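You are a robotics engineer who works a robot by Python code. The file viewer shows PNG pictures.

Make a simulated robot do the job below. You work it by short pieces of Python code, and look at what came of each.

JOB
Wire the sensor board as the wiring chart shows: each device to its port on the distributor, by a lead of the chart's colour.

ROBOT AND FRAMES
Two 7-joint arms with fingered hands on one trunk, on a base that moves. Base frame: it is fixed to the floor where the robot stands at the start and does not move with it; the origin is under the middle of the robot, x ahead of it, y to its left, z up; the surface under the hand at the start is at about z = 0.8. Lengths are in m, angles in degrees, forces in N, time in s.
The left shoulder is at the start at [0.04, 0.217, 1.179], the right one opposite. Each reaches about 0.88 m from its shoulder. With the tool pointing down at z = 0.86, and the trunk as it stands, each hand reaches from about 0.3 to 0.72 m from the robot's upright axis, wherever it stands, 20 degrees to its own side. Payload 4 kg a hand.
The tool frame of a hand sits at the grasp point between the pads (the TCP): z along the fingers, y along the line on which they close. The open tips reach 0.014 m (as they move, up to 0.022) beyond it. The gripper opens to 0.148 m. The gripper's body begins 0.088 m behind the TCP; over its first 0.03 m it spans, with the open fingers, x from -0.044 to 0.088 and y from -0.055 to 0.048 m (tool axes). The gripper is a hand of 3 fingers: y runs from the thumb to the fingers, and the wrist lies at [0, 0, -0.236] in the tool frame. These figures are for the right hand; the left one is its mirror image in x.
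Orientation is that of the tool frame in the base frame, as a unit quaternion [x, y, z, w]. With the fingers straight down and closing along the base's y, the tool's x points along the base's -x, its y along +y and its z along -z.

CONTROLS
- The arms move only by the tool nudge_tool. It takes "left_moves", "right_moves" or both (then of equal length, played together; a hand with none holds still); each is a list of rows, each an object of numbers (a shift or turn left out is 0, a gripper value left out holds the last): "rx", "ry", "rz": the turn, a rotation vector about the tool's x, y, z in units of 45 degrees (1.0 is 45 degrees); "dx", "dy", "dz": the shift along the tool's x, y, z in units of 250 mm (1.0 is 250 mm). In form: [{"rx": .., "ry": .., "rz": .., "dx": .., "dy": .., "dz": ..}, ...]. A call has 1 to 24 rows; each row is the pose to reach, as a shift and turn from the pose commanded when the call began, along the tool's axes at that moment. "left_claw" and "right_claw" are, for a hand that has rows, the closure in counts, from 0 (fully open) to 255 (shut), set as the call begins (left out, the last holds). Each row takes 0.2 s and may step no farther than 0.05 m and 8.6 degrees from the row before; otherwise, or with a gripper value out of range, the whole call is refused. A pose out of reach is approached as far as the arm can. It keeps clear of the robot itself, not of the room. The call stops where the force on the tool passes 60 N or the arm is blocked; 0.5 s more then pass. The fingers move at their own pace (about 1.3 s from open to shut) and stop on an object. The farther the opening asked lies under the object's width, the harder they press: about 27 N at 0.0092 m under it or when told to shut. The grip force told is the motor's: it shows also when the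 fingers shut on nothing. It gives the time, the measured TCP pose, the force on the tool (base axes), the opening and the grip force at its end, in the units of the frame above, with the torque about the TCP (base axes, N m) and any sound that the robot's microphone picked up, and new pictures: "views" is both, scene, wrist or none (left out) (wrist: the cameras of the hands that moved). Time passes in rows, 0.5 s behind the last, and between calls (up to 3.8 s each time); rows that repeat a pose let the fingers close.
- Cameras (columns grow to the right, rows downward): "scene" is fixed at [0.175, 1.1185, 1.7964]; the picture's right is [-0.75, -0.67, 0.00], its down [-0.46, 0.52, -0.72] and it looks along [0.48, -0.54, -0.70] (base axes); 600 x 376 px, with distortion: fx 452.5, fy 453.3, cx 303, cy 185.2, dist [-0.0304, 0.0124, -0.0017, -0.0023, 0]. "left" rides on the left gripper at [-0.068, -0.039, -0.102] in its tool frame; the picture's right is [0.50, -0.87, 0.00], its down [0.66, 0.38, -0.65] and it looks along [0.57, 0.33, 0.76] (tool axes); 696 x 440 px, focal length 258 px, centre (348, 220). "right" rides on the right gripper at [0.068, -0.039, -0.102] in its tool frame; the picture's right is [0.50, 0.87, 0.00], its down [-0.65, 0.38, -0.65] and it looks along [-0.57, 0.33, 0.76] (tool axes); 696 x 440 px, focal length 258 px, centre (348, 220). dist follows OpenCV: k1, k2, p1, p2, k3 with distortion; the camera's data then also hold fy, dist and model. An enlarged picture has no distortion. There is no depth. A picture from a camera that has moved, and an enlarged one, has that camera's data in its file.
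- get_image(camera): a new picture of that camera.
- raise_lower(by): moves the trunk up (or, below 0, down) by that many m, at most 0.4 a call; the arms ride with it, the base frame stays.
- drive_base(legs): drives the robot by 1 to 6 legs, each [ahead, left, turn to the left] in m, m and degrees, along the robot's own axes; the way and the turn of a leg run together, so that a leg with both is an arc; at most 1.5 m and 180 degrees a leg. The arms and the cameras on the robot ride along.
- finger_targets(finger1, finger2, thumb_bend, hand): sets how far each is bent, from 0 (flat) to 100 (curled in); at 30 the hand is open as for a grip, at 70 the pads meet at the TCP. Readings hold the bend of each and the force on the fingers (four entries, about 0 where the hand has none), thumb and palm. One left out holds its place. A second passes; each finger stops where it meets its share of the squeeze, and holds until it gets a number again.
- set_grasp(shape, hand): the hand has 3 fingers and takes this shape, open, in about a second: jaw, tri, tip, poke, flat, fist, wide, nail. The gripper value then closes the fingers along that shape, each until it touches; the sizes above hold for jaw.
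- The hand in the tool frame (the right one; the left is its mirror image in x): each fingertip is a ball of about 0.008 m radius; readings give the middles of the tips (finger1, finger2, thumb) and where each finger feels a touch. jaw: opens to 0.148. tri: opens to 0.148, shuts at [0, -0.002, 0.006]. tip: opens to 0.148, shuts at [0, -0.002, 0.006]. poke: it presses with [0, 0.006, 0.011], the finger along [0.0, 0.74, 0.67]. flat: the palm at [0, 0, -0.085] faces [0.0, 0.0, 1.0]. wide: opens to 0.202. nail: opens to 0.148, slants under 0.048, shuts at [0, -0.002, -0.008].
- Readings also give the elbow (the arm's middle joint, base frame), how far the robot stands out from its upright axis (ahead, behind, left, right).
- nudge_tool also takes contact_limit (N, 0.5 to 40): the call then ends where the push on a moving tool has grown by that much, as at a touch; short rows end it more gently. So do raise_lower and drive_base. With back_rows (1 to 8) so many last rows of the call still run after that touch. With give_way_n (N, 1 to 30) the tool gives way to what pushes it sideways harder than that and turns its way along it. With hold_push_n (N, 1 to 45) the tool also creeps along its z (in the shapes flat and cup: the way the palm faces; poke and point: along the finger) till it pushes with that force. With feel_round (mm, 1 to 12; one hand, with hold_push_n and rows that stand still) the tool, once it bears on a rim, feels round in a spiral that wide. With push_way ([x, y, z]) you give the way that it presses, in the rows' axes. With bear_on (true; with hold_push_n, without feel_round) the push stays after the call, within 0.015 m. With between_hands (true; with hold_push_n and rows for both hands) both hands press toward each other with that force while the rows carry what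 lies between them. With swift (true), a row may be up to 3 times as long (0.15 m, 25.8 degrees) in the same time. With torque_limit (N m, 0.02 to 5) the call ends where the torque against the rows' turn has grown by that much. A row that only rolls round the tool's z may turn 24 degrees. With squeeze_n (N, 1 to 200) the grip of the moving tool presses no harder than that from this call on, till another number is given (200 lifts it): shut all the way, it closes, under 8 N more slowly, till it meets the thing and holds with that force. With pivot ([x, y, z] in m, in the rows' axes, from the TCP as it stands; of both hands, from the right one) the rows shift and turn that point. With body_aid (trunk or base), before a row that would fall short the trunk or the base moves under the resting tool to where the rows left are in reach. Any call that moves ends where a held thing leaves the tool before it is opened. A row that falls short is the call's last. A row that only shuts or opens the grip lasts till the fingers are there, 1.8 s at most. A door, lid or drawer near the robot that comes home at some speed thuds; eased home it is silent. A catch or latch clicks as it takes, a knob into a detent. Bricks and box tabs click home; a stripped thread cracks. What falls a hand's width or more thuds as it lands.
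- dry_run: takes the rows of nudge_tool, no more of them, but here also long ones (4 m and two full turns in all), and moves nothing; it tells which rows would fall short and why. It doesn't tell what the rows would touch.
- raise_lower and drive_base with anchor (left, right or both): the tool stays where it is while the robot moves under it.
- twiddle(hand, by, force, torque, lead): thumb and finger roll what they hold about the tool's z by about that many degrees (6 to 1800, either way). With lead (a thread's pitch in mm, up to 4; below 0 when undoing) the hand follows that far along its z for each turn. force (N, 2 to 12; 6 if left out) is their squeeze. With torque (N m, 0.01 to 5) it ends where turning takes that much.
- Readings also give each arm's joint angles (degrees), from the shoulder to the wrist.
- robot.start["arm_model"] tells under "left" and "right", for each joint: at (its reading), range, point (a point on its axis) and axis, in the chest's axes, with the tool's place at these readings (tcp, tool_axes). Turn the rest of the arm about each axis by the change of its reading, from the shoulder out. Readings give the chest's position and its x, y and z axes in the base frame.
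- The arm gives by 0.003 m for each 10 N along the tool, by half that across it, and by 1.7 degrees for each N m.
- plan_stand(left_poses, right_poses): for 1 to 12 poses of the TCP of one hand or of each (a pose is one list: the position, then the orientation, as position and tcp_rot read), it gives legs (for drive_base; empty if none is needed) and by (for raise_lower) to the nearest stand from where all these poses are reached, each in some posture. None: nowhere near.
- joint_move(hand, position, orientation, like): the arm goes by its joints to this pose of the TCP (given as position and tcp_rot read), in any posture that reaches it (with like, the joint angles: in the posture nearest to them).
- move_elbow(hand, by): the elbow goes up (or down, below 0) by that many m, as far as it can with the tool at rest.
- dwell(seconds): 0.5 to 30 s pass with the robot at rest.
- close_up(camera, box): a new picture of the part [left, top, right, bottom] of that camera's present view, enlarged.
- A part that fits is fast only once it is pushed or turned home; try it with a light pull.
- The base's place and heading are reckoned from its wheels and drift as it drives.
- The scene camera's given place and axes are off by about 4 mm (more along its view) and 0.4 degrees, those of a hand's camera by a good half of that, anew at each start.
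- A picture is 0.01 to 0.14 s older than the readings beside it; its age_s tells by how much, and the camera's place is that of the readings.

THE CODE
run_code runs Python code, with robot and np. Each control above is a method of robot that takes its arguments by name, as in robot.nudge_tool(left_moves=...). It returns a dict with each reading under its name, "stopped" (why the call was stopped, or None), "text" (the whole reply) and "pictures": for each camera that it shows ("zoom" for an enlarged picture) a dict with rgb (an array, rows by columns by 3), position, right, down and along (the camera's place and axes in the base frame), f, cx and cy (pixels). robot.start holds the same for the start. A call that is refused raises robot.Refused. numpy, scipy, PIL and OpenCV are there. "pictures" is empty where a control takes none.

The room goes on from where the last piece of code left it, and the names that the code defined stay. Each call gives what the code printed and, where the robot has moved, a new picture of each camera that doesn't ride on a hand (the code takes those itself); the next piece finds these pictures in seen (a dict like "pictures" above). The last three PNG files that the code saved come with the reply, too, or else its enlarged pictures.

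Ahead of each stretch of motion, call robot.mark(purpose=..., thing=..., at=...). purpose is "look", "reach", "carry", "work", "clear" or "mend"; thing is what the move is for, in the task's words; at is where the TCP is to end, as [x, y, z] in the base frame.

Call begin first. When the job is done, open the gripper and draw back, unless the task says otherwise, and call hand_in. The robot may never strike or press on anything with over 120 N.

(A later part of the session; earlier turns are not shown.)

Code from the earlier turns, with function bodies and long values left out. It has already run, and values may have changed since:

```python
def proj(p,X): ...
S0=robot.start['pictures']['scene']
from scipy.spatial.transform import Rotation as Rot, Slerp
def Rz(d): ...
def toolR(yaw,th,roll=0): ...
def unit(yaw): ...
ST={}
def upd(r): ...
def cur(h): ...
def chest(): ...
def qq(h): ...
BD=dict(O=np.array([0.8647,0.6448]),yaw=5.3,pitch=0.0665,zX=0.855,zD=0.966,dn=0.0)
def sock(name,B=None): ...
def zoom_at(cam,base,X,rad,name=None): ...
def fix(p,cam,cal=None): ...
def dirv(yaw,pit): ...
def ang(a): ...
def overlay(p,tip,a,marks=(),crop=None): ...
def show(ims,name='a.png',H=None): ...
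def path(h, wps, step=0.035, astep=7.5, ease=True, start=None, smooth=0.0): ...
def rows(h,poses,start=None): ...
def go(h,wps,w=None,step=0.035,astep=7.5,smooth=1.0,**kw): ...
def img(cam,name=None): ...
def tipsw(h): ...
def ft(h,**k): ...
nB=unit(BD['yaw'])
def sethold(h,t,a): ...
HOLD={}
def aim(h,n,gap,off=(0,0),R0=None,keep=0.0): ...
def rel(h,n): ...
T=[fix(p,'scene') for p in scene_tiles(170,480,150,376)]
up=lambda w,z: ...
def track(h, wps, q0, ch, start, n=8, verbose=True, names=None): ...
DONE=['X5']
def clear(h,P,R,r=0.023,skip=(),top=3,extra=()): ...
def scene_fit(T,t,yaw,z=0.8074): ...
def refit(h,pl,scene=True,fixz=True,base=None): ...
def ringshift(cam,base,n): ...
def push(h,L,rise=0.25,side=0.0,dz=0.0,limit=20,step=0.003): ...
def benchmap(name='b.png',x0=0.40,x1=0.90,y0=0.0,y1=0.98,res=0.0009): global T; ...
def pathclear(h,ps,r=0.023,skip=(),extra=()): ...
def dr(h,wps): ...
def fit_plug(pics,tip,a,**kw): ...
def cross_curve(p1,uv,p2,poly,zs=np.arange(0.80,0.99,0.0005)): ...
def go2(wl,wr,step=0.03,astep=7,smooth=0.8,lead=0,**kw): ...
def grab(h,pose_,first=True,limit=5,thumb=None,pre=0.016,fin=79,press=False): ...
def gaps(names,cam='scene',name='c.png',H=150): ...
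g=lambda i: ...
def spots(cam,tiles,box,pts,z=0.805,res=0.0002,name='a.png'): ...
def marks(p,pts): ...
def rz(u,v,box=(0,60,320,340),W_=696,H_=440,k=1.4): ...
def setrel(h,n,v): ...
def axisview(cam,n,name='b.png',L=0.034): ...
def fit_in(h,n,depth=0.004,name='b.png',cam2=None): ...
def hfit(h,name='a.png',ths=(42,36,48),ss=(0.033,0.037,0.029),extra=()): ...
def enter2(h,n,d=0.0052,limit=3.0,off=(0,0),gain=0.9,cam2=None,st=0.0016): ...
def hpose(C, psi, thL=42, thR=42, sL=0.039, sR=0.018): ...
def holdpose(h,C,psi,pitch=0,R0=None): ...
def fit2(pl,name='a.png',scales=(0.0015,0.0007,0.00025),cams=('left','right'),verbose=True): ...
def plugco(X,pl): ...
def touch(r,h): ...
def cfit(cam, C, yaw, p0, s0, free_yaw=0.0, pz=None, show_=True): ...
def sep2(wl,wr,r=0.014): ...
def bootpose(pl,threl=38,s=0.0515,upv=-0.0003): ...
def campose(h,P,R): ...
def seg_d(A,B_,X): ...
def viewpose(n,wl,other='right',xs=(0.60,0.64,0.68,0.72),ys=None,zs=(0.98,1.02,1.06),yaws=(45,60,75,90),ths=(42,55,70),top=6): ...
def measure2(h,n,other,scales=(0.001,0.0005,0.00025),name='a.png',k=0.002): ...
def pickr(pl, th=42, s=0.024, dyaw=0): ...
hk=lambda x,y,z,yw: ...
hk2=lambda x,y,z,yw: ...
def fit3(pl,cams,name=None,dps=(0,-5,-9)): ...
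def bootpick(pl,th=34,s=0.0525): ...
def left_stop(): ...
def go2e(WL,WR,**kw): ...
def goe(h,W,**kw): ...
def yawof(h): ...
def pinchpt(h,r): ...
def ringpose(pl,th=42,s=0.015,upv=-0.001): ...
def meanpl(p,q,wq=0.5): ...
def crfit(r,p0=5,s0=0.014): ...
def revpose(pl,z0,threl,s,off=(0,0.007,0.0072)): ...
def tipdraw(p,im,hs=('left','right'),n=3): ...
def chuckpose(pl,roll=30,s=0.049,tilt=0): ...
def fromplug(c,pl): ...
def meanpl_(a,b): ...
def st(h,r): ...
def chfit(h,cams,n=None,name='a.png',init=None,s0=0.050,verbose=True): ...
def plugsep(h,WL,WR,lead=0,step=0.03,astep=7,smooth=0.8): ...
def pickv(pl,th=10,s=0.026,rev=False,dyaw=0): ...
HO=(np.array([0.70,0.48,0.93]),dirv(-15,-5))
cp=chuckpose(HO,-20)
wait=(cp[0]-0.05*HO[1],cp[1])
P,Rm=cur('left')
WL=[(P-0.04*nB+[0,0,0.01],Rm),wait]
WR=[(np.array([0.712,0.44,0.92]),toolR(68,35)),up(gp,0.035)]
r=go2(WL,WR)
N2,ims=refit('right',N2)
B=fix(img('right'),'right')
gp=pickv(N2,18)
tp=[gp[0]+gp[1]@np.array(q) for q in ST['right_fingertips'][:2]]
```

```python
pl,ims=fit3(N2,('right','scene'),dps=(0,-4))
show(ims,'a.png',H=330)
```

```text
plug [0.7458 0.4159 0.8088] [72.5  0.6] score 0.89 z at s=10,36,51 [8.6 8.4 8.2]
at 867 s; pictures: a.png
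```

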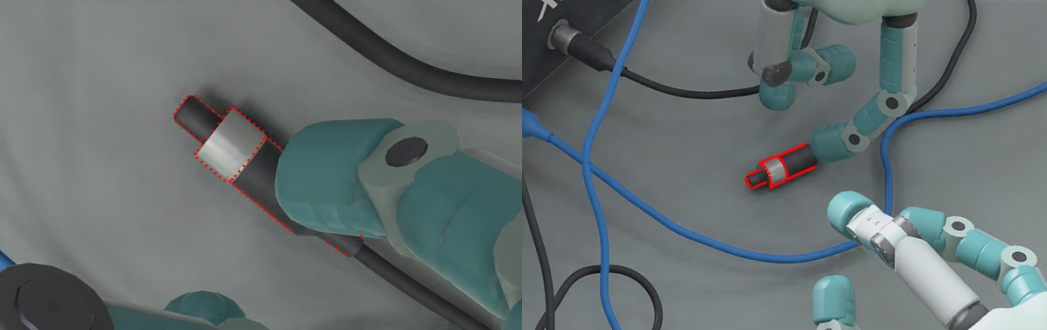

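```python
N2=(np.array([0.7455,0.4159,0.8074]),unit(72.3)); gp=pickv(N2,18,s=0.024)
r=go('right',[up(gp,0.008)],step=0.012)
ok=grab('right',gp,first=False,fin=79,limit=4); print(ok)
B=fix(img('right'),'right'); show([g(fix(zoom_at('right',B,N2[0]-0.025*N2[1],0.04),'right')['rgb'])],'a.png',H=330)
```

```text
right t=868.6 stop: None P [0.7392 0.3967 0.8242] yaw/pit 72.3 -27.2 F [0.3, -0.1, 0.0] w 0.0315 grip 0.1 ff [0.0, 0.0, 0.0, 0.0, 0.1, 0.0] q [88, 58, -93, 106, -116, 80, -20] el [0.6142, 0.0701, 1.0778]
   ! right joints allow a turn about the tool's z of: [200.0, -160.0]
right t=870.2 stop: stopped in row 4 (right hand): the force on the tool changed by as much as was asked; the commanded pose now lies on the row's line, as far along as the tool got P [0.7423 0.3993 0.8193] yaw/pit 72.2 -27.0 F [-0.2, 0.4, 2.2] w 0.0326 grip 1.8 ff [1.5, 2.1, 0.1, 0.1, 0.0, 0.0] q [87, 58, -93, 105, -117, 79, -20] el [0.6145, 0.0706, 1.0726]
   ! right_touch: [[0.0181, 0.0171, 0.0156], [-0.018, 0.0159, 0.0156], -]
   ! right joints allow a turn about the tool's z of: [220.0, -160.0]
   ! stopped in row 4 (right hand): the force on the tool changed by as much as was asked; the commanded pose now lies on the row's line, as far along as the tool got
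   err [2.3 0.8 2.7] [[0.0212, 0.0118, 0.0072], [-0.0206, 0.0115, 0.0069], [-0.0005, 0.0269, -0.0328]] [0.8089 0.8092 0.8422]
right t=870.7 stop: None P [0.7422 0.3993 0.8191] yaw/pit 72.1 -27.0 F [-0.9, -0.8, 5.2] w 0.0326 grip 2.8 ff [2.7, 2.8, 0.0, 0.0, 0.0, 0.0] q [87, 58, -93, 105, -117, 79, -20] el [0.6145, 0.0706, 1.0726]
   ! right_touch: [[0.0184, 0.0164, 0.0168], [-0.0183, 0.0162, 0.0155], -]
   ! right joints allow a turn about the tool's z of: [220.0, -160.0]
right t=871.7 P [0.7419 0.3989 0.8197] F [-0.6, -0.6, 8.3] ff [4.5, 4.0, 0.0, 0.0, 0.1, 0.0] grip 4.9 tips [[0.0179, 0.0075, 0.0091], [-0.0173, 0.0081, 0.0078], [-0.0005, 0.0269, -0.0328]] [63.0, 63.0, 97.0] z [0.8088 0.8097 0.8426] ['right_touch: [[0.0153, 0.0124, 0.0181], [-0.014, 0.0104, 0.0175], -]']
right t=872.5 P [0.739  0.3974 0.8165] F [0.1, 0.6, 2.4] ff [9.4, 7.0, 0.0, 0.0, 0.0, 0.0] grip 8.6 tips [[0.0142, 0.0037, 0.0065], [-0.012, 0.0033, 0.0062], [-0.0005, 0.0269, -0.0328]] [67.0, 68.0, 100.0] z [0.8092 0.8096 0.8394] ['right_touch: [[0.0099, 0.0058, 0.0074], [-0.0066, 0.0037, 0.0059], -]']
True
at 873 s; pictures: scene, a.png
```

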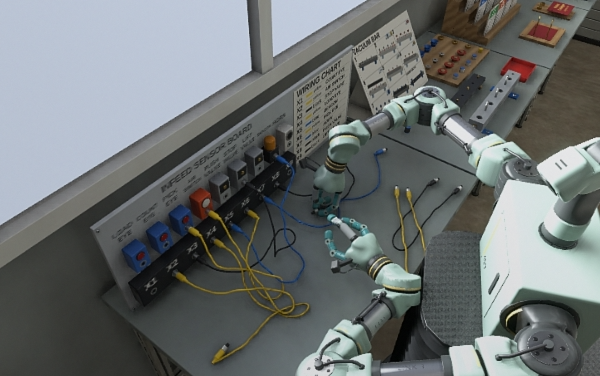

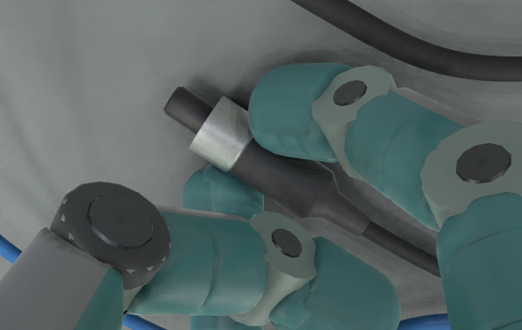

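```python
sethold('right',N2[0]+[0.0005,0,0.001],N2[1])
wh=holdpose('right',HO[0],-15,-8); P,Rm=cur('right')
W=[(P+[-0.004,0.003,0.04],Rm),wh]; print(wh[0],sep2(cur('left'),wh,0.026),pathclear('right',path('right',W,0.03,7.5,smooth=1)))
if dr('right',W):
    robot.mark(purpose='carry',thing='black plug to the left hand',at=list(wh[0]))
    r=go('right',W,step=0.025,astep=7.5); st('right',r)
```

```text
[0.6825 0.4858 0.9408] 0.03922474152856594 [('cam-plugD8', 30), ('f21-bench', 34), ('cam-dev9', 48), ('th2-plugD8', 88)]
every row is in reach
right t=876.2 stop: None P [0.6843 0.4883 0.9407] yaw/pit -15.3 -35.0 F [-0.3, -0.7, 0.3] w 0.0326 grip 6.2 ff [5.9, 6.6, 0.0, 0.0, 0.0, 0.1] q [100, 33, -89, 103, -132, 122, 69] el [0.6469, 0.2179, 1.1476]
   ! right_touch: [[0.0082, 0.0056, 0.0085], [-0.0055, 0.0041, 0.0071], -]
   ! right joints allow a turn about the tool's z of: [120.0, -250.0]
right ff [5.9, 6.6, 0.0, 0.0, 0.0, 0.1] grip 6.2 F [-0.3, -0.7, 0.3] tips [[0.0133, 0.0056, 0.0069], [-0.0121, 0.0037, 0.0054], [-0.0005, 0.0269, -0.0328]] [66.0, 68.0, 100.0] ['right_touch: [[0.0082, 0.0056, 0.0085], [-0.0055, 0.0041, 0.0071], -]'] None
at 876 s; pictures: scene
```

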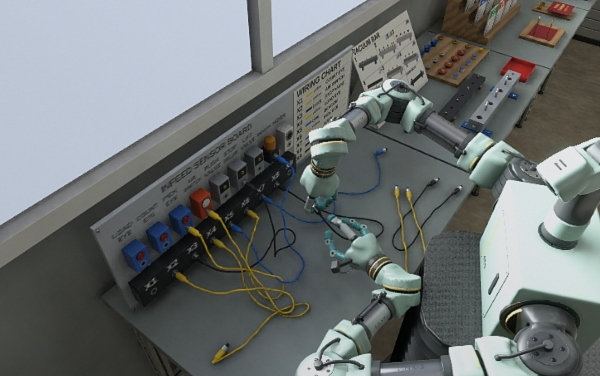

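```python
P,Rm=cur('right'); pl=fit2((P+Rm@HOLD['right'][0],Rm@HOLD['right'][1]),name='b.png')
A=fix(img('left'),'left'); B=fix(img('right'),'right'); show([g(A['rgb']),g(B['rgb'])],'a.png')
```

```text
plug [0.7012 0.4824 0.928 ] [-20.3  -5. ] score 0.82
   left tips (s,lat,up) [[101.4, 3.7, -17.6], [97.2, -39.1, -3.1]]
   right tips (s,lat,up) [[21.4, -14.0, 3.2], [22.2, 11.5, 4.8]]
at 876 s; pictures: b.png, a.png
```

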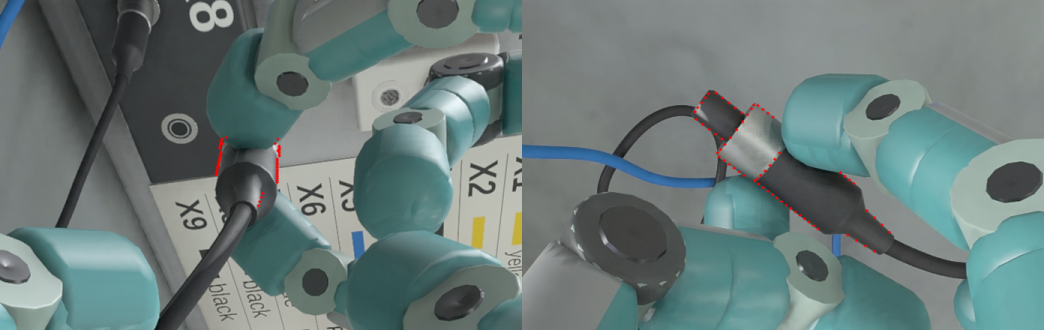

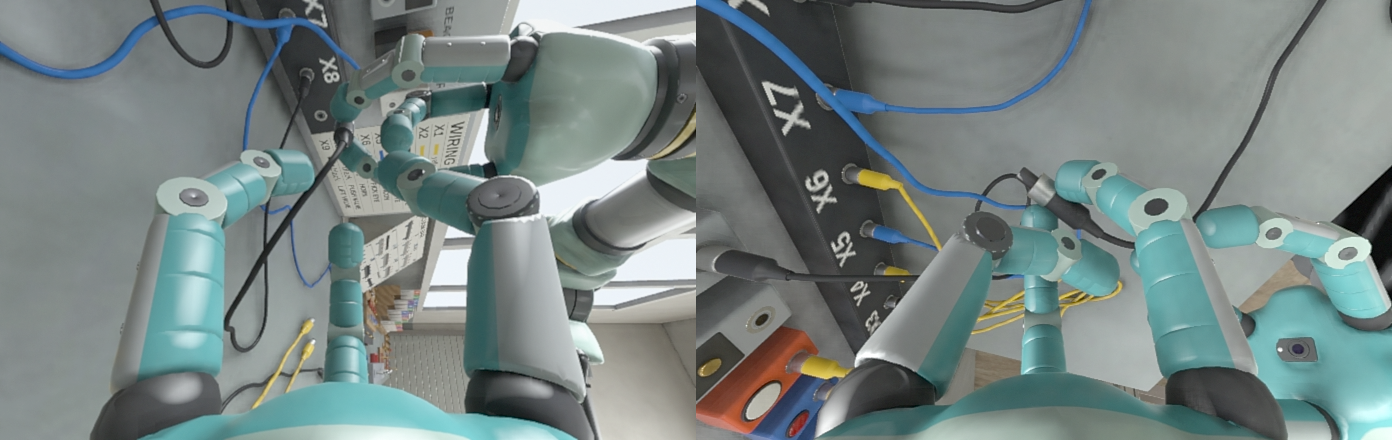

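```python
polyB=[(396,228),(419,240),(439,245),(470,240),(499,220),(529,175),(564,110),(590,50),(624,0)]
for uv in [(343,141),(336,152),(325,168),(310,188),(290,215),(255,270),(228,325)]:
    d,X=cross_curve(A,uv,B,polyB); c=plugco(X,pl); print(uv,round(d,1),X,c,'az from down (left +) %.0f'%np.degrees(np.arctan2(c[1],-c[2])))
```

```text
(343, 141) 1.0 [0.6519 0.4997 0.9325] [52.5, -0.8, -0.0] az from down (left +) -90
(336, 152) 1.2 [0.6372 0.5042 0.93  ] [67.5, -1.7, -3.8] az from down (left +) -24
(325, 168) 0.5 [0.622  0.5071 0.9255] [82.3, -4.2, -9.6] az from down (left +) -24
(310, 188) 0.5 [0.6098 0.5057 0.918 ] [92.7, -9.8, -18.1] az from down (left +) -28
(290, 215) 0.7 [0.5953 0.5027 0.908 ] [104.3, -17.6, -29.1] az from down (left +) -31
(255, 270) 0.5 [0.5746 0.4817 0.8825] [114.1, -44.5, -55.6] az from down (left +) -39
(228, 325) 0.5 [0.5565 0.4277 0.8375] [108.6, -101.5, -100.3] az from down (left +) -45
at 876 s; pictures: none, as the robot has not moved
```

```python
sethold('right',*pl)
cp=chuckpose(pl,-25,s=0.047); print(sep2(cp,cur('right'),0.026))
robot.mark(purpose='reach',thing='boot of the black plug for the PUSH VALVE',at=list(cp[0]))
r=go('left',[(cp[0]-0.025*pl[1],cp[1]),cp],step=0.014,astep=5); print(ST['right_finger forces'])
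pl2=fit2(pl,name=None); c=tipsw('left').mean(0); print('centre',plugco(c,pl2),plugco(c,pl))
pics=[fix(zoom_at(c,fix(img(c),c),pl[0]-0.04*pl[1],0.045),c) for c in ('left','right')]
show([tipdraw(p,overlay(p,*pl2),hs=('left',)) for p in pics],'a.png')
```

```text
-0.003895412959746573
left t=878.0 stop: None P [0.6518 0.5002 0.9333] yaw/pit 1.7 35.3 F [-0.4, 0.1, 0.6] w 0.0364 grip 0.1 ff [0.1, 0.1, 0.0, 0.1, 0.0, 0.0] q [78, 17, -105, 123, 1, -72, -38] el [0.3617, 0.8444, 1.0113]
   ! right_touch: [[0.0076, 0.0068, 0.0092], [-0.0058, 0.0038, 0.0072], -]
   ! left joints allow a turn about the tool's z of: [190.0, -180.0]
[6.0, 6.5, 0.0, 0.1, 0.0, 0.0]
plug [0.7011 0.4813 0.9297] [-20.2  -4.9] score 0.92
   left tips (s,lat,up) [[47.2, 16.2, -21.9], [46.7, -25.5, -4.0]]
   right tips (s,lat,up) [[21.7, -12.7, 1.4], [22.4, 12.7, 3.1]]
centre [47.0, 1.0, -0.8] [46.9, -0.2, 0.9]
at 878 s; pictures: scene, a.png
```

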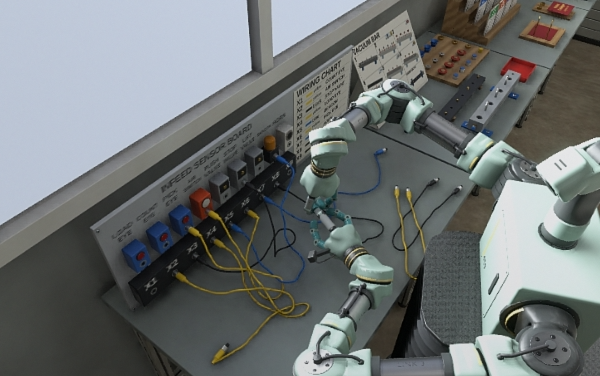

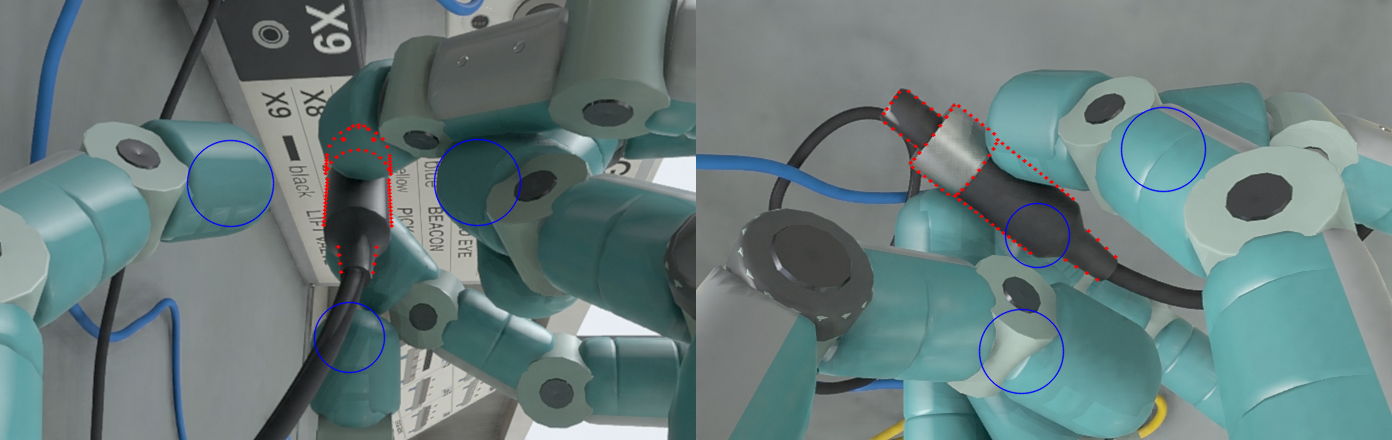

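```python
def chuck(h,sq=12):
    r=upd(robot.nudge_tool(**{h+'_moves':[{}],h+'_claw':255},squeeze_n=sq)); st(h,r); ff=ST[h+'_finger forces']; return min(ff[0],ff[1],ff[4])>4
ok=chuck('left'); print(ok,ST['right_finger forces'])
if ok:
    r=ft('right',finger1=61,finger2=61); st('left',r)
    pl=chfit('left',('left','right'),s0=0.049)
```

```text
left ff [7.4, 7.9, 0.1, 0.0, 5.5, 0.0] grip 9.6 F [0.4, -0.3, 0.1] tips [[-0.0104, 0.0053, 0.0059], [0.0094, 0.0052, 0.0068], [-0.0003, -0.0044, 0.0047]] [68.0, 69.0, 70.0] ['left_touch: [[-0.0065, 0.008, 0.0113], [0.0061, 0.0061, 0.0128], [-0.0004, 0.0002, 0.0074]]', 'right_touch: [[0.007, 0.0061, 0.0095], [-0.0066, 0.0056, 0.0118], -]'] None
True [5.6, 7.0, 0.1, 0.0, 0.0, 0.0]
right t=880.8 P [0.6842 0.4883 0.9406] F [0.2, 0.0, 0.3] ff [0.0, 0.0, 0.0, 0.0, 0.0, 0.0] grip 0.2 tips [[0.0208, 0.0116, 0.0073], [-0.0215, 0.0119, 0.0058], [-0.0005, 0.0269, -0.0328]] [61.0, 61.0, 97.0] z [0.9314 0.9328 0.9683] ['left_touch: [[-0.007, 0.0066, 0.0126], [0.0062, 0.0072, 0.0133], [-0.0015, 0.0, 0.0085]]']
left ff [10.5, 10.1, 0.0, 0.0, 10.0, 0.0] grip 12.0 F [-0.7, -0.2, 0.4] tips [[-0.0109, 0.0062, 0.0064], [0.0094, 0.0052, 0.0068], [0.0001, -0.0022, 0.0035]] [68.0, 69.0, 71.0] ['left_touch: [[-0.007, 0.0066, 0.0126], [0.0062, 0.0072, 0.0133], [-0.0015, 0.0, 0.0085]]'] None
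plug [0.7031 0.4873 0.932 ] [-10.6   3.6] scores [0.62 0.62 0.62 0.62] C at [47.7, 1.5, 0.8] tilt in tool [ -4.9 -11.6]
at 881 s; pictures: scene, a.png
```

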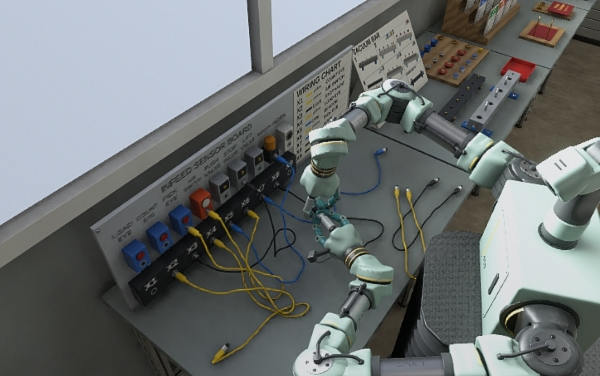

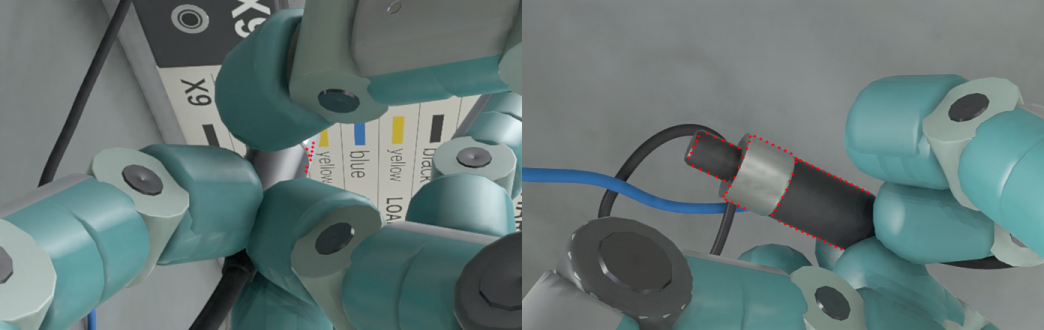

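```python
R0=toolR(BD['yaw'],90)@Rz(0)
wl=aim('left','D5',0.014,R0=R0); print(wl[0],ang(wl[1][:,2]),clear('left',*wl,r=0.01),clear('left',*aim('left','D5',-0.01,R0=R0),r=0.01))
wl0=(wl[0]-0.04*nB,wl[1]); P,Rm=cur('left'); wm=(np.array([0.665,0.56,0.96]),Slerp([0,1],Rot.from_matrix([Rm,wl[1]]))(0.5).as_matrix())
P,Rm=cur('right'); w1=(P-0.04*Rm[:,2]+0.012*pl[1],Rm); wv=(np.array([0.71,0.475,0.995]),toolR(50,58))
c=campose('right',*wv); print(proj(c,sock('D5')),proj(c,sock('D5')-0.045*nB),clear('right',*wv))
w2=(np.array([0.70,0.46,1.0]),Slerp([0,1],Rot.from_matrix([Rm,wv[1]]))(0.4).as_matrix())
WL=[wm,wl0,wl]; WR=[w1,w2,wv]
print(plugsep('left',WL,WR,-2)); dr('left',WL); dr('right',WR); go2(WL,WR,lead=-2,test=True)
```

```text
[0.787  0.6318 0.9757] (np.float64(-0.1469161802339116), np.float64(-11.6403908784114)) ['f10-plugD4 38', 'f20-plugD6 43', 'th0-dev5 46'] ['th0-dev5 22', 'f10-dev5 24', 'f11-plugD4 25']
[265.5726  33.7696] [265.0172  83.3045] ['f10-plugD8 91', 'th1-plugD8 116', 'f10-plugD6 123']
[13, 28, 26, 34, 56, 80, 103, 124, 144, 160, 168, 166, 165, 164]
every row is in reach
every row is in reach
rows 14 hands apart 0.001 [('f10-plugD4', 31), ('f20-plugD6', 35), ('th0-plugD6', 76), ('f12-bench', 85)] [('f10-plugD8', 91), ('th2-plugD8', 114), ('th1-plugD8', 116), ('th2-plugD6', 122)]
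at 881 s; pictures: scene
```

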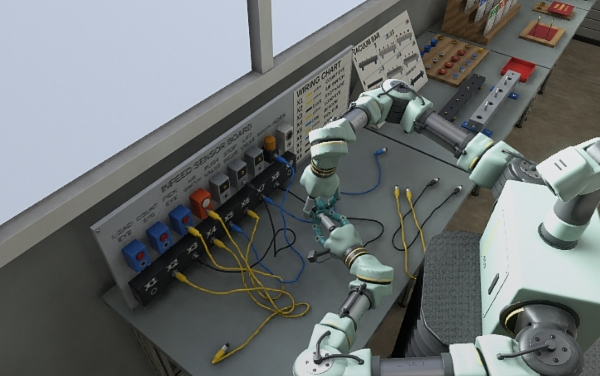

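```python
robot.mark(purpose='carry',thing='black plug to the PUSH VALVE',at=list(wl[0]))
r=go2(WL,WR,lead=-2); st('left',r)
pl=chfit('left',('left','right'),n='D5',init=cur('left')[1]@HOLD['left'][1],s0=0.048)
```

```text
rows 14 hands apart 0.001 [('f10-plugD4', 31), ('f20-plugD6', 35), ('th0-plugD6', 76), ('f12-bench', 85)] [('f10-plugD8', 91), ('th2-plugD8', 114), ('th1-plugD8', 116), ('th2-plugD6', 122)]
left t=884.2 stop: None P [0.7857 0.6323 0.9754] yaw/pit 0.0 33.2 F [0.1, -0.1, -0.9] w 0.0019 grip 12.1 ff [10.3, 10.1, 0.0, 0.1, 9.8, 0.1] q [97, 13, -111, 98, 21, -62, -56] el [0.3798, 0.8298, 1.1206]
right t=884.2 stop: None P [0.709  0.474  0.9963] yaw/pit 50.2 13.1 F [0.1, -0.3, -0.3] w 0.0316 grip 0.1 ff [0.0, 0.0, 0.0, 0.1, 0.1, 0.0] q [92, 63, -84, 136, -153, 71, 43] el [0.5979, 0.0408, 1.0965]
   ! left_touch: [[-0.0073, 0.0069, 0.0133], [0.0068, 0.007, 0.0131], [-0.0004, 0.0002, 0.0097]]
   ! left joints allow a turn about the tool's z of: [160.0, -230.0]
   ! right joints allow a turn about the tool's z of: [170.0, -250.0]
left ff [10.3, 10.1, 0.0, 0.1, 9.8, 0.1] grip 12.1 F [0.1, -0.1, -0.9] tips [[-0.0101, 0.0059, 0.0053], [0.0103, 0.0038, 0.006], [0.0001, -0.0022, 0.0035]] [68.0, 69.0, 71.0] ['left_touch: [[-0.0073, 0.0069, 0.0133], [0.0068, 0.007, 0.0131], [-0.0004, 0.0002, 0.0097]]'] None
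left shift [ 0.1 -0.1  0.2] right shift [-0.5  0.6  0.9] plug [0.84   0.6319 0.9706] [0.7 2. ] scores [0.54 0.54 0.54 0.54] C at [49.9, 0.8, 3.1] tilt in tool [ -1.  -13.8]
   rel [-13.7  -3.4   0.4  -4.2   2. ]
at 884 s; pictures: scene, a.png
```

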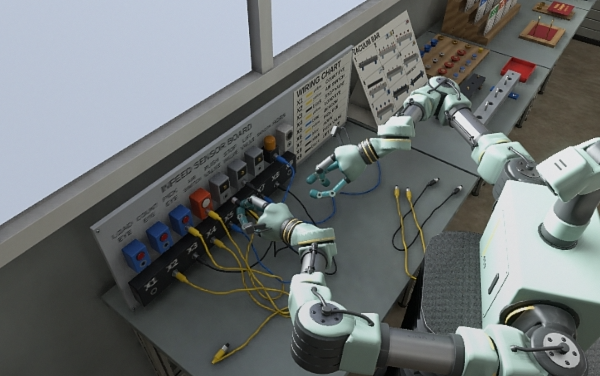

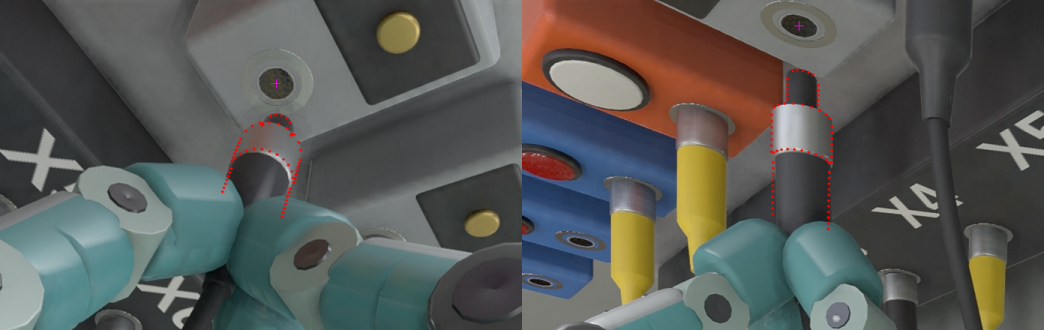

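```python
def chfit(h,cams,n=None,name='a.png',init=None,s0=0.049,sig=0.003):
    P,Rm=cur(h); C=tipsw(h).mean(0); a0=Rm[:,2] if init is None else init; pics=[]
    for c in cams:
        base=fix(img(c) if c!='scene' else S0,c); p=fix(zoom_at(c,base,C+a0*0.028,0.036),c)
        if n: d=ringshift(c,base,n); p['position']=p['position']+d; print(c,'shift',np.round(d*1000,1),end=' ')
        p['smax']=0.043; pics.append(p)
    def pr(t,b):
        d=C-t; s=-d@b; d=d+s*b; return 0.02*(d@d)/sig**2+0.01*((s-s0)/0.004)**2
    res=[]
    for dx,dy in ((0,0),(6,0),(-6,0),(0,6),(0,-6)):
        a1=a0+Rm@np.radians([dx,dy,0]); a1/=np.linalg.norm(a1)
        for ds,oy in ((0,0),(0.003,0),(0,0.003)):
            o=fit_plug(pics,C+oy*Rm[:,1]+(s0+ds)*a1,a1,flat=False,prior=pr,scales=(0.0012,0.0006,0.00025)); res.append(o)
    res.sort(key=lambda o:-o[2]); t,a,s=res[0]; sethold(h,t,a)
    print('\nplug',np.round(t,4),np.round(ang(a),1),'scores',np.round([o[2] for o in res[:4]],2),'C at',plugco(C,(t,a)),'tilt in tool',np.round(np.degrees(np.arcsin(HOLD[h][1][:2])),1))
    if n: print('   rel',rel(h,n))
    if name: show([overlay(p,t,a,[sock(n)] if n else []) for p in pics],name,H=300)
    return t,a
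def hax(h): return cur(h)[1]@HOLD[h][1]
pl=chfit('left',('left','right','scene'),n='D5',init=hax('left'),name='b.png')
```

```text
left shift [ 0.1 -0.1  0.2] right shift [-0.5  0.6  0.9] scene shift [ 0. -0.  0.] 
plug [0.84   0.6316 0.9711] [-0.   4.2] scores [1.16 1.16 1.16 1.16] C at [49.8, 0.5, 4.5] tilt in tool [ -0.3 -16. ]
   rel [-13.8  -3.7   0.9  -4.9   4.2]
at 884 s; pictures: b.png
```

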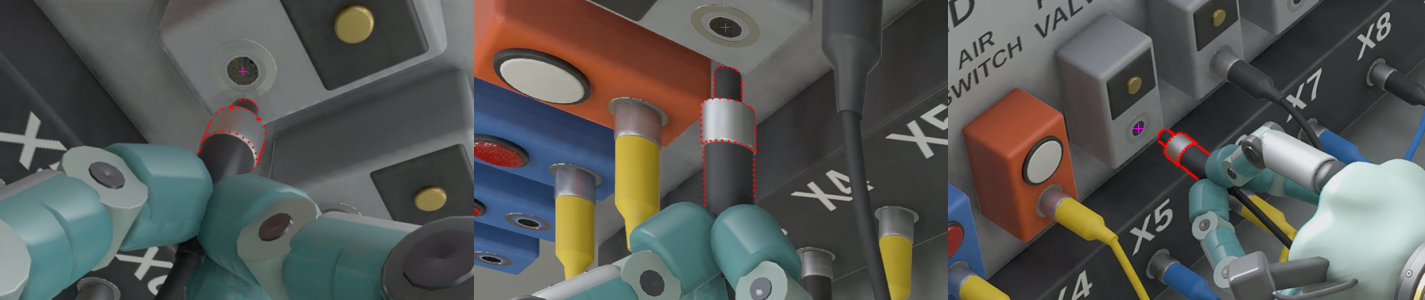

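```python
robot.mark(purpose='work',thing='black plug into the PUSH VALVE',at=list(aim('left','D5',-0.010)[0]))
w=aim('left','D5',0.0035,keep=1.0); print(ang(w[1][:,2]),clear('left',*aim('left','D5',-0.012,keep=1.0),r=0.01))
r=go('left',[w],step=0.007,astep=4)
pl=chfit('left',('left','right','scene'),n='D5',init=hax('left'))
```

```text
(np.float64(3.625501188528865), np.float64(-15.3524045544719)) ['th0-dev5 21', 'f10-dev5 24', 'f20-dev5 25']
left t=885.2 stop: None P [0.7977 0.6325 0.9767] yaw/pit 4.2 29.8 F [0.6, -0.5, -0.1] w 0.0019 grip 11.9 ff [10.2, 10.1, 0.0, 0.0, 9.8, 0.0] q [99, 10, -111, 95, 30, -65, -57] el [0.3896, 0.814, 1.1339]
   ! left_touch: [[-0.0077, 0.0073, 0.0126], [0.0061, 0.0076, 0.0141], [0.0001, 0.0002, 0.01]]
   ! left joints allow a turn about the tool's z of: [150.0, -230.0]
left shift [-1.  -0.9 -1.4] right shift [-0.4  0.7  1. ] scene shift [0.2 0.1 0.1] 
plug [0.8502 0.6357 0.9696] [4.9 0.7] scores [1.1 1.1 1.1 1.1] C at [48.5, 1.0, 4.0] tilt in tool [ -1.1 -15.8]
   rel [-3.2 -0.5 -0.6  0.   0.7]
at 885 s; pictures: scene, a.png
```

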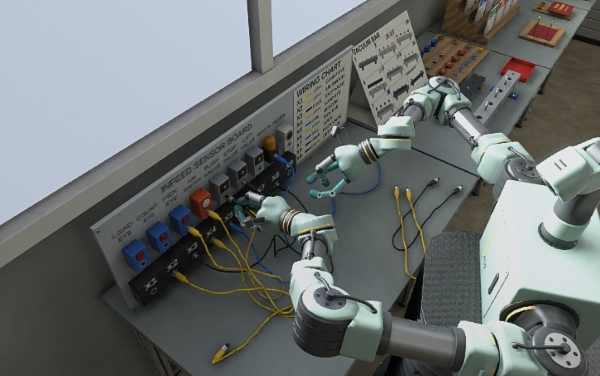

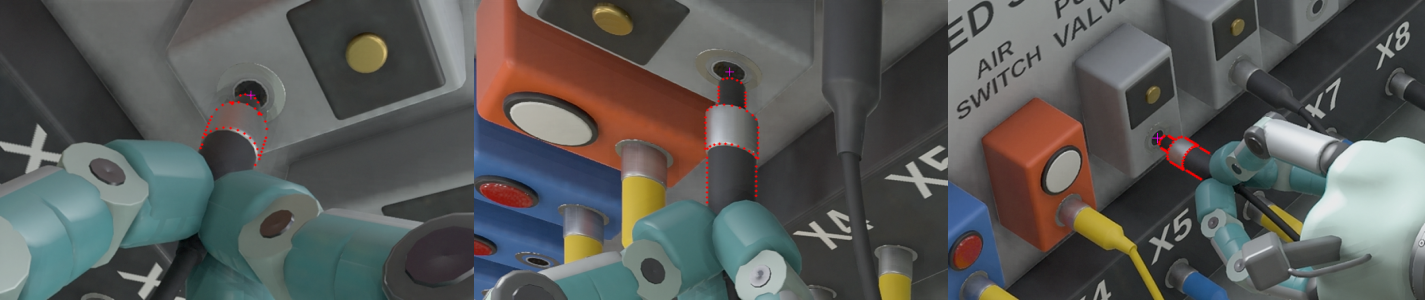

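```python
r=enter2('left','D5',d=0.0045,limit=3.5,st=0.0022); st('left',r)
t,a=fit_in('left','D5')
```

```text
left t=886.9 stop: stopped in row 4 (left hand): the force on the tool changed by as much as was asked; the commanded pose now lies on the row's line, as far along as the tool got P [0.8045 0.6315 0.9772] yaw/pit 4.1 29.9 F [0.1, 0.9, -0.2] w 0.002 grip 12.1 ff [10.9, 10.4, 0.1, 0.0, 11.6, 0.0] q [99, 9, -111, 93, 30, -63, -58] el [0.391, 0.81, 1.1338]
   ! left_touch: [[-0.0064, 0.0063, 0.0128], [0.0059, 0.007, 0.0131], [0.0003, -0.0005, 0.0112]]
   ! left joints allow a turn about the tool's z of: [150.0, -230.0]
   ! stopped in row 4 (left hand): the force on the tool changed by as much as was asked; the commanded pose now lies on the row's line, as far along as the tool got
   rel [ 3.5 -2.2 -0.1 -0.   0.8] F [ 0.2  0.9 -0.2] [[-0.0101, 0.0059, 0.0053], [0.0107, 0.0056, 0.0059]]
left ff [10.9, 10.4, 0.1, 0.0, 11.6, 0.0] grip 12.1 F [0.1, 0.9, -0.2] tips [[-0.0101, 0.0059, 0.0053], [0.0107, 0.0056, 0.0059], [0.0001, -0.0022, 0.0035]] [68.0, 69.0, 71.0] ['left_touch: [[-0.0064, 0.0063, 0.0128], [0.0059, 0.007, 0.0131], [0.0003, -0.0005, 0.0112]]'] stopped in row 4 (left hand): the force on the tool changed by as much as was asked; the commanded pose now lies on the row's line, as far along as the tool got
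D5 nose [ 3.6 -0.3 -0.7] yaw,pitch [0.8 3.1] boot [-46.4  -1.   -3.4] score 0.74
at 887 s; pictures: scene, a.png, b.png
```

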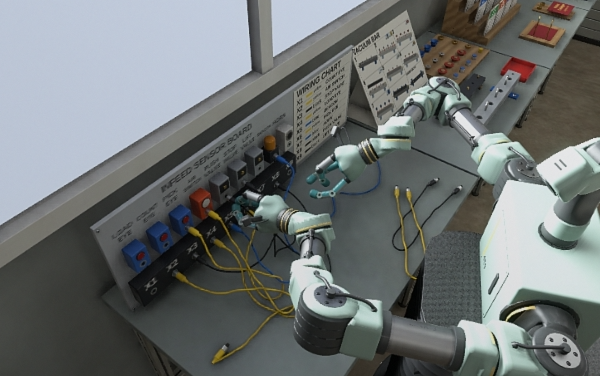

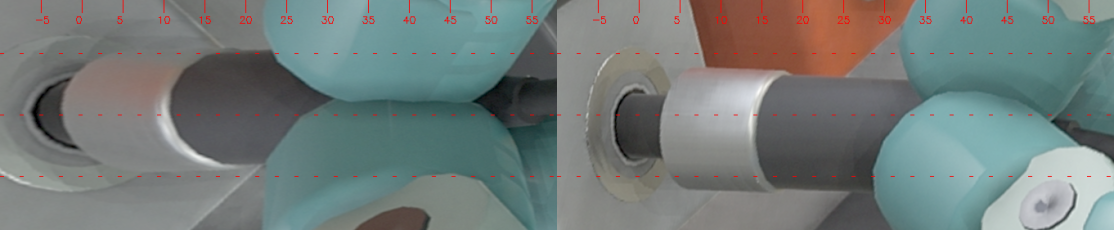

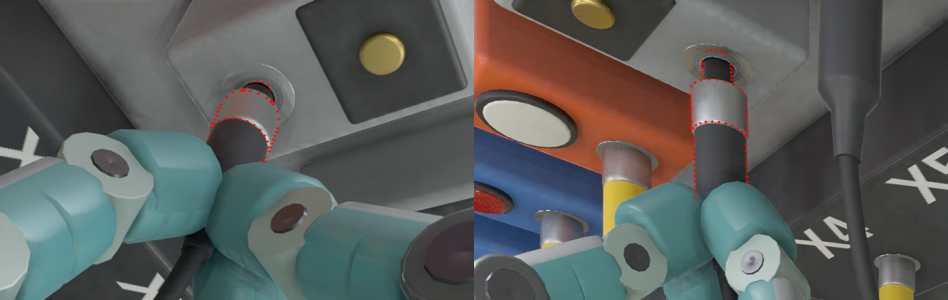

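```python
r=push('left',0.019,rise=0.0,side=0.001,dz=0.0016,limit=18); st('left',r)
show([axisview('left','D5',None),axisview('right','D5',None)],'a.png',H=230)
```

```text
left t=889.0 stop: stopped in row 7 (left hand): the force on the tool changed by as much as was asked; the commanded pose now lies on the row's line, as far along as the tool got P [0.8123 0.6333 0.9784] yaw/pit 4.1 29.3 F [-6.8, 0.6, 0.8] w 0.0024 grip 11.6 ff [14.1, 13.0, 0.1, 0.0, 12.8, 0.0] q [99, 9, -112, 90, 30, -60, -59] el [0.393, 0.8026, 1.1364]
   ! left_touch: [[-0.0075, 0.0065, 0.0128], [0.0062, 0.0072, 0.0132], [0.0, -0.0011, 0.0108]]
   ! left joints allow a turn about the tool's z of: [150.0, -230.0]
   ! heard: snap
   ! stopped in row 7 (left hand): the force on the tool changed by as much as was asked; the commanded pose now lies on the row's line, as far along as the tool got
   F(n,t,z) [-6.7  1.2  0.8] [[-0.0109, 0.0058, 0.006], [0.0107, 0.0056, 0.0059]]
left ff [14.1, 13.0, 0.1, 0.0, 12.8, 0.0] grip 11.6 F [-6.8, 0.6, 0.8] tips [[-0.0109, 0.0058, 0.006], [0.0107, 0.0056, 0.0059], [0.0008, -0.0023, 0.0027]] [68.0, 68.0, 72.0] ['left_touch: [[-0.0075, 0.0065, 0.0128], [0.0062, 0.0072, 0.0132], [0.0, -0.0011, 0.0108]]'] stopped in row 7 (left hand): the force on the tool changed by as much as was asked; the commanded pose now lies on the row's line, as far along as the tool got
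at 889 s; pictures: scene, a.png
```

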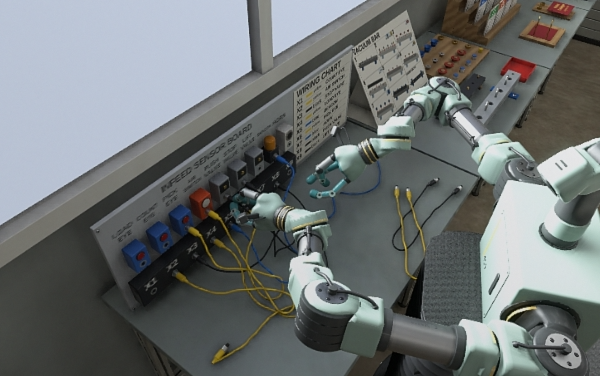

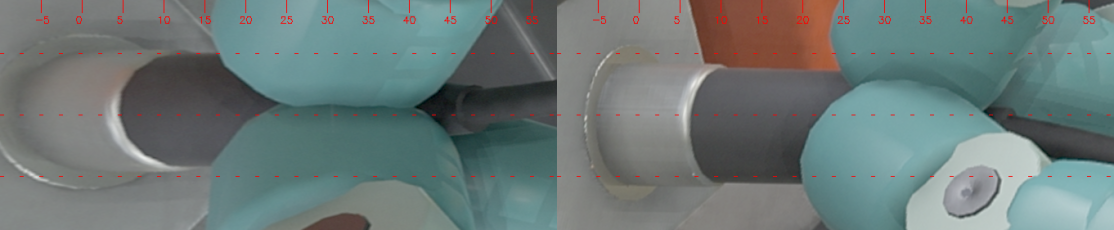

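```python
DONE.append('D5')
def unchuck(h,L=0.03,rise=0.006):
    P,Rm=cur(h)
    r=upd(robot.nudge_tool(**{h+'_moves':rows(h,[(P-0.002*nB,Rm),(P-0.003*nB,Rm),(P-0.4*L*nB+[0,0,0.2*rise],Rm),(P-L*nB+[0,0,rise],Rm)]),h+'_claw':190})); st(h,r); return r
benchmap('b.png',0.42,0.88,0.55,1.0,0.0005)
```

```text
at 889 s; pictures: b.png
```

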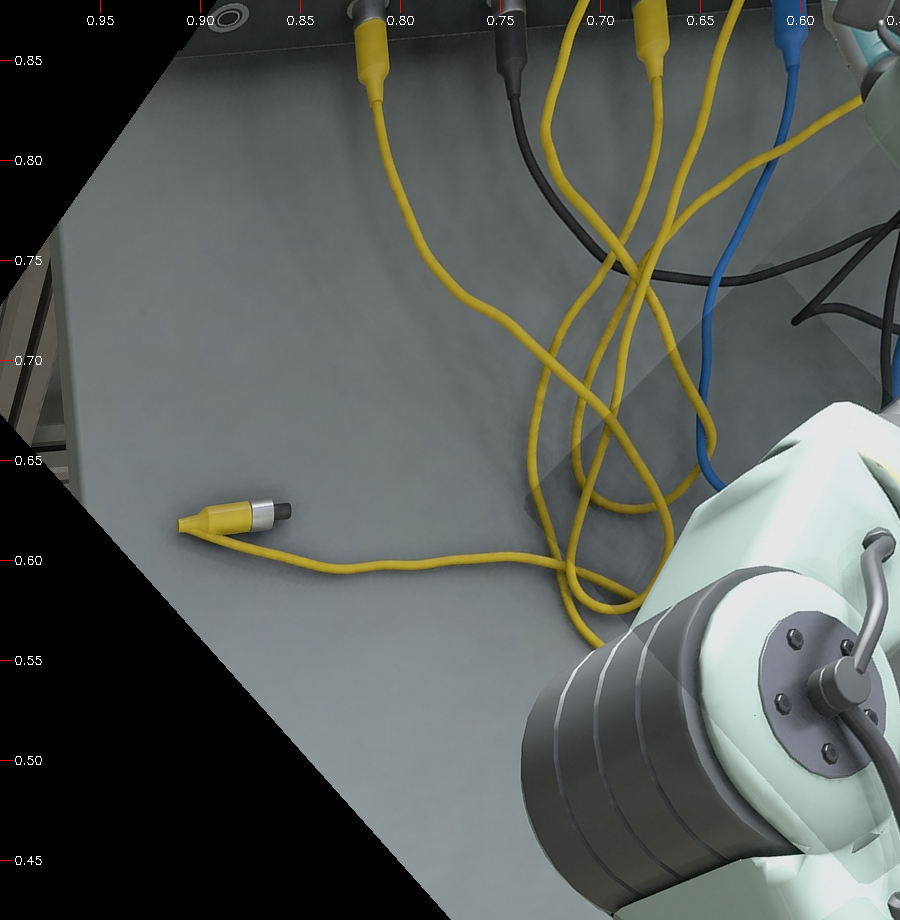

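```python
P3,im=scene_fit(T,(0.624,0.856),-82)
for th in (42,50,56):
    gp=pickv(P3,th,s=0.022,rev=True); W=[(np.array([0.60,0.62,0.95]),toolR(75,55)),up(gp,0.04),gp]
    print(th,gp[0],clear('right',*gp)); track('right',W,qq('right'),chest(),cur('right'))
for yw,pt,pos in ((-60,-15,(0.66,0.52,0.92)),(-50,-20,(0.66,0.54,0.92)),(-70,-20,(0.64,0.52,0.92))):
    H_=(np.array(pos),dirv(yw,pt)); cp=chuckpose(H_,10); print('left',yw,pt); 
    track('left',[(np.array([0.70,0.64,1.0]),cur('left')[1]),(np.array([0.53,0.76,1.02]),toolR(-45,65)),(cp[0]-0.05*H_[1],cp[1]),cp],qq('left'),chest(),cur('left'))
    R=toolR(yw+180,48-pt); wr=(H_[0]-0.022*H_[1]-R@np.array([0,0.005,0.006]),R); print('right',clear('right',*wr)); track('right',[wr],qq('right'),chest(),cur('right'))
```

```text
[0.6229 0.8563 0.8074] -82.1 0.57
42 [0.6196 0.88   0.8182] ['f11-bench 9', 'f21-bench 9', 'th0-bench 11']
   0 [87, 41, -86, 130, -150, 64, 37] err 0.000 margin 9 el [0.65 0.17 1.07]
   1 [85, -7, -91, 46, -92, 54, -38] err 0.000 margin 16 el [0.57 0.46 1.05]
   2 [80, -8, -90, 43, -94, 52, -41] err 0.000 margin 15 el [0.56 0.46 1.03]
50 [0.6198 0.8786 0.8184] ['f11-bench 6', 'f21-bench 6', 'th0-bench 7']
   0 [87, 41, -86, 130, -150, 64, 37] err 0.000 margin 9 el [0.65 0.17 1.07]
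   1 [82, -2, -90, 54, -90, 44, -35] err 0.000 margin 17 el [0.58 0.43 1.04]
   2 [78, -3, -90, 51, -89, 42, -39] err 0.000 margin 20 el [0.58 0.43 1.01]
56 [0.6199 0.8776 0.8184] ['f11-bench 3', 'f21-bench 3', 'th0-bench 4']
   0 [87, 41, -86, 130, -150, 64, 37] err 0.000 margin 9 el [0.65 0.17 1.07]
   1 [79, 1, -89, 58, -87, 36, -35] err 0.000 margin 16 el [0.59 0.41 1.02]
   2 [75, 0, -89, 54, -86, 35, -41] err 0.000 margin 23 el [0.58 0.42 0.99]
left -60 -15
   0 [102, 20, -110, 118, 35, -80, -52] err 0.000 margin 26 el [0.35 0.86 1.15]
   1 [119, 60, -124, 111, -28, 33, -77] err 0.000 margin 15 el [0.11 0.97 1.17]
   2 [87, 39, -101, 101, -22, 29, -103] err 0.000 margin 27 el [0.26 0.93 1.07]
   3 [86, 33, -101, 98, -21, 23, -101] err 0.000 margin 43 el [0.29 0.91 1.06]
right ['wrist2-dev9 58', 'wrist2-plugD8 59', 'wrist2-dev8 70']
   0 [79, 51, -81, 93, -59, 66, -88] err 0.000 margin 12 el [0.63 0.11 1.04]
left -50 -20
   0 [102, 20, -110, 118, 35, -80, -52] err 0.000 margin 26 el [0.35 0.86 1.15]
   1 [119, 60, -124, 111, -28, 33, -77] err 0.000 margin 15 el [0.11 0.97 1.17]
   2 [98, 42, -112, 113, -24, 9, -83] err 0.000 margin 25 el [0.24 0.94 1.12]
   3 [96, 34, -111, 109, -23, 4, -82] err 0.000 margin 31 el [0.28 0.92 1.11]
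right ['wrist2-plugD8 11', 'wrist2-dev9 21', 'wrist2-dev8 25']
   0 [77, 43, -79, 80, -57, 81, -104] err 0.000 margin 13 el [0.64 0.15 1.03]
left -70 -20
   0 [102, 20, -110, 118, 35, -80, -52] err 0.000 margin 26 el [0.35 0.86 1.15]
   1 [119, 60, -124, 111, -28, 33, -77] err 0.000 margin 15 el [0.11 0.97 1.17]
   2 [93, 35, -105, 92, -26, 47, -109] err 0.000 margin 27 el [0.28 0.92 1.1 ]
   3 [91, 30, -105, 92, -24, 40, -107] err 0.000 margin 42 el [0.31 0.9  1.09]
right ['cam-plugD8 88', 'wrist2-plugD8 98', 'cam-plugD6 102']
   0 [72, 56, -77, 105, -58, 48, -73] err 0.000 margin 11 el [0.61 0.07 1.02]
at 889 s; pictures: none, as the robot has not moved
```

```python
HO=(np.array([0.69,0.56,0.935]),dirv(-25,-5)); cp=chuckpose(HO,35); wait=(cp[0]-0.05*HO[1],cp[1])
for park in ((np.array([0.60,0.74,1.22]),toolR(-12,80)@Rz(20)),(np.array([0.53,0.72,1.15]),toolR(-15,65)@Rz(20))):
    print('park'); WL=[(np.array([0.72,0.64,1.0]),cur('left')[1]),park,wait,cp]; track('left',WL,qq('left'),chest(),cur('left')); dr('left',WL)
for th in (30,36):
    gp=pickv(P3,th,s=0.022,rev=True); R=toolR(-25+180,th+5); wr=(HO[0]-0.022*HO[1]-R@np.array([0,0.005,0.006]),R)
    W=[(np.array([0.64,0.62,0.95]),toolR(75,48)),up(gp,0.04),gp,up(gp,0.06),wr]
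    print(th,clear('right',*wr)); track('right',W,qq('right'),chest(),cur('right'))
```

```text
park
   0 [102, 19, -110, 113, 34, -76, -53] err 0.000 margin 31 el [0.35 0.85 1.15]
   1 [144, 47, -127, 120, 40, -22, -102] err 0.000 margin 20 el [0.12 0.91 1.29]
   2 [84, 40, -110, 130, -17, -49, -95] err 0.000 margin 10 el [0.25 0.94 1.05]
   3 [84, 32, -109, 122, -15, -48, -94] err 0.000 margin 15 el [0.29 0.91 1.04]
every row is in reach
park
   0 [102, 19, -110, 113, 34, -76, -53] err 0.000 margin 31 el [0.35 0.85 1.15]
   1 [147, 52, -127, 131, 78, -30, -134] err 0.000 margin 12 el [0.09 0.92 1.28]
   2 [78, 41, -102, 130, -12, -46, -104] err 0.000 margin 5 el [0.24 0.94 1.02]
   3 [78, 34, -101, 122, -11, -45, -104] err 0.000 margin 15 el [0.28 0.91 1.02]
every row is in reach
30 ['wrist2-plate 44', 'palm-plugD6 55', 'f12-plugD6 65']
   0 [98, 40, -96, 119, -132, 55, 30] err 0.000 margin 10 el [0.64 0.18 1.12]
   1 [87, -22, -91, 18, -94, 74, -56] err 0.000 margin 1 el [0.5  0.52 1.07]
   2 [83, -23, -89, 12, -95, 71, -60] err 0.019 margin 0 el [0.49 0.53 1.05]
   3 [89, -21, -90, 19, -96, 76, -55] err 0.017 margin 0 el [0.5  0.52 1.08]
   4 [97, 24, -95, 61, -85, 112, -126] err 0.000 margin 14 el [0.64 0.28 1.13]
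36 ['wrist2-plate 26', 'palm-plugD6 45', 'wrist2-dev7 50']
   0 [98, 40, -96, 119, -132, 55, 30] err 0.000 margin 10 el [0.64 0.18 1.12]
   1 [87, -12, -92, 37, -93, 63, -44] err 0.000 margin 11 el [0.55 0.48 1.07]
   2 [82, -13, -90, 34, -96, 61, -46] err 0.000 margin 10 el [0.54 0.48 1.04]
   3 [88, -12, -90, 38, -95, 65, -43] err 0.000 margin 10 el [0.55 0.48 1.08]
   4 [95, 24, -95, 56, -82, 115, -132] err 0.000 margin 19 el [0.64 0.28 1.12]
at 889 s; pictures: scene
```

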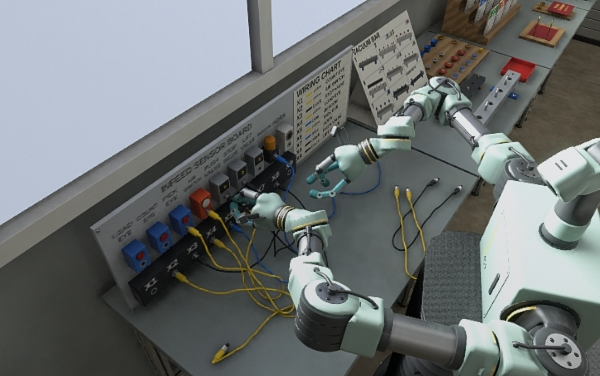

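```python
park=(np.array([0.58,0.74,1.20]),toolR(-15,76)@Rz(20))
robot.mark(purpose='clear',thing='black plug in the PUSH VALVE',at=list(park[0]))
r=unchuck('left',0.03,0.008)
gp=pickv(P3,38,s=0.010,rev=True); P,Rm=cur('left')
WL=[(P-0.04*nB+[0,0,0.03],Rm),park]; WR=[(np.array([0.645,0.58,0.98]),toolR(70,52)),(np.array([0.625,0.78,0.93]),toolR(90,44)),up(gp,0.04)]
go2(WL,WR,lead=5,test=True); gaps(['D5'],'right','a.png',H=200)
```

```text
left ff [0.0, 0.0, 0.0, 0.0, 0.0, 0.0] grip 0.0 F [0.4, -0.1, 1.2] tips [[-0.0234, 0.0138, 0.0062], [0.0227, 0.0141, 0.005], [-0.0007, -0.0263, 0.0064]] [60.0, 60.0, 60.0] [] None
rows 21 hands apart 0.066 [('f10-plugD5', 28), ('f20-plugD5', 28), ('f10-plugD4', 101), ('f20-plugD4', 154)] [('f21-bench', 51), ('f11-bench', 51), ('cam-plugD3', 86), ('f10-plugD8', 92)]
at 891 s; pictures: scene, a.png
```

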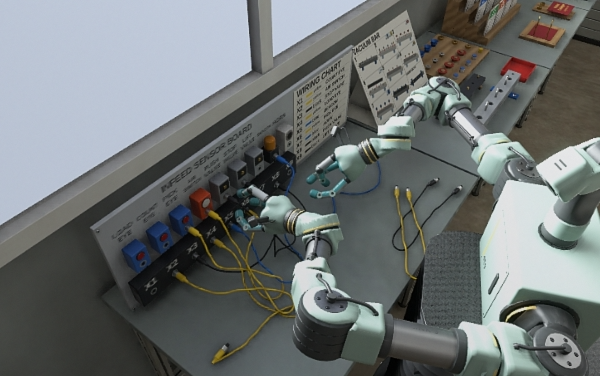

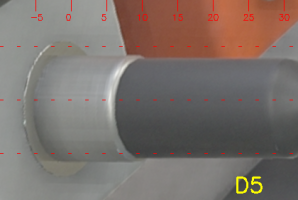

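```python
A=fix(img('left'),'left'); B=fix(img('right'),'right'); zb=zoom_at('right',B,tipsw('left').mean(0)-[0.02,0,0.02],0.07); show([g(A['rgb']),g(zb['rgb'])],'a.png')
```

```text
at 891 s; pictures: a.png
```

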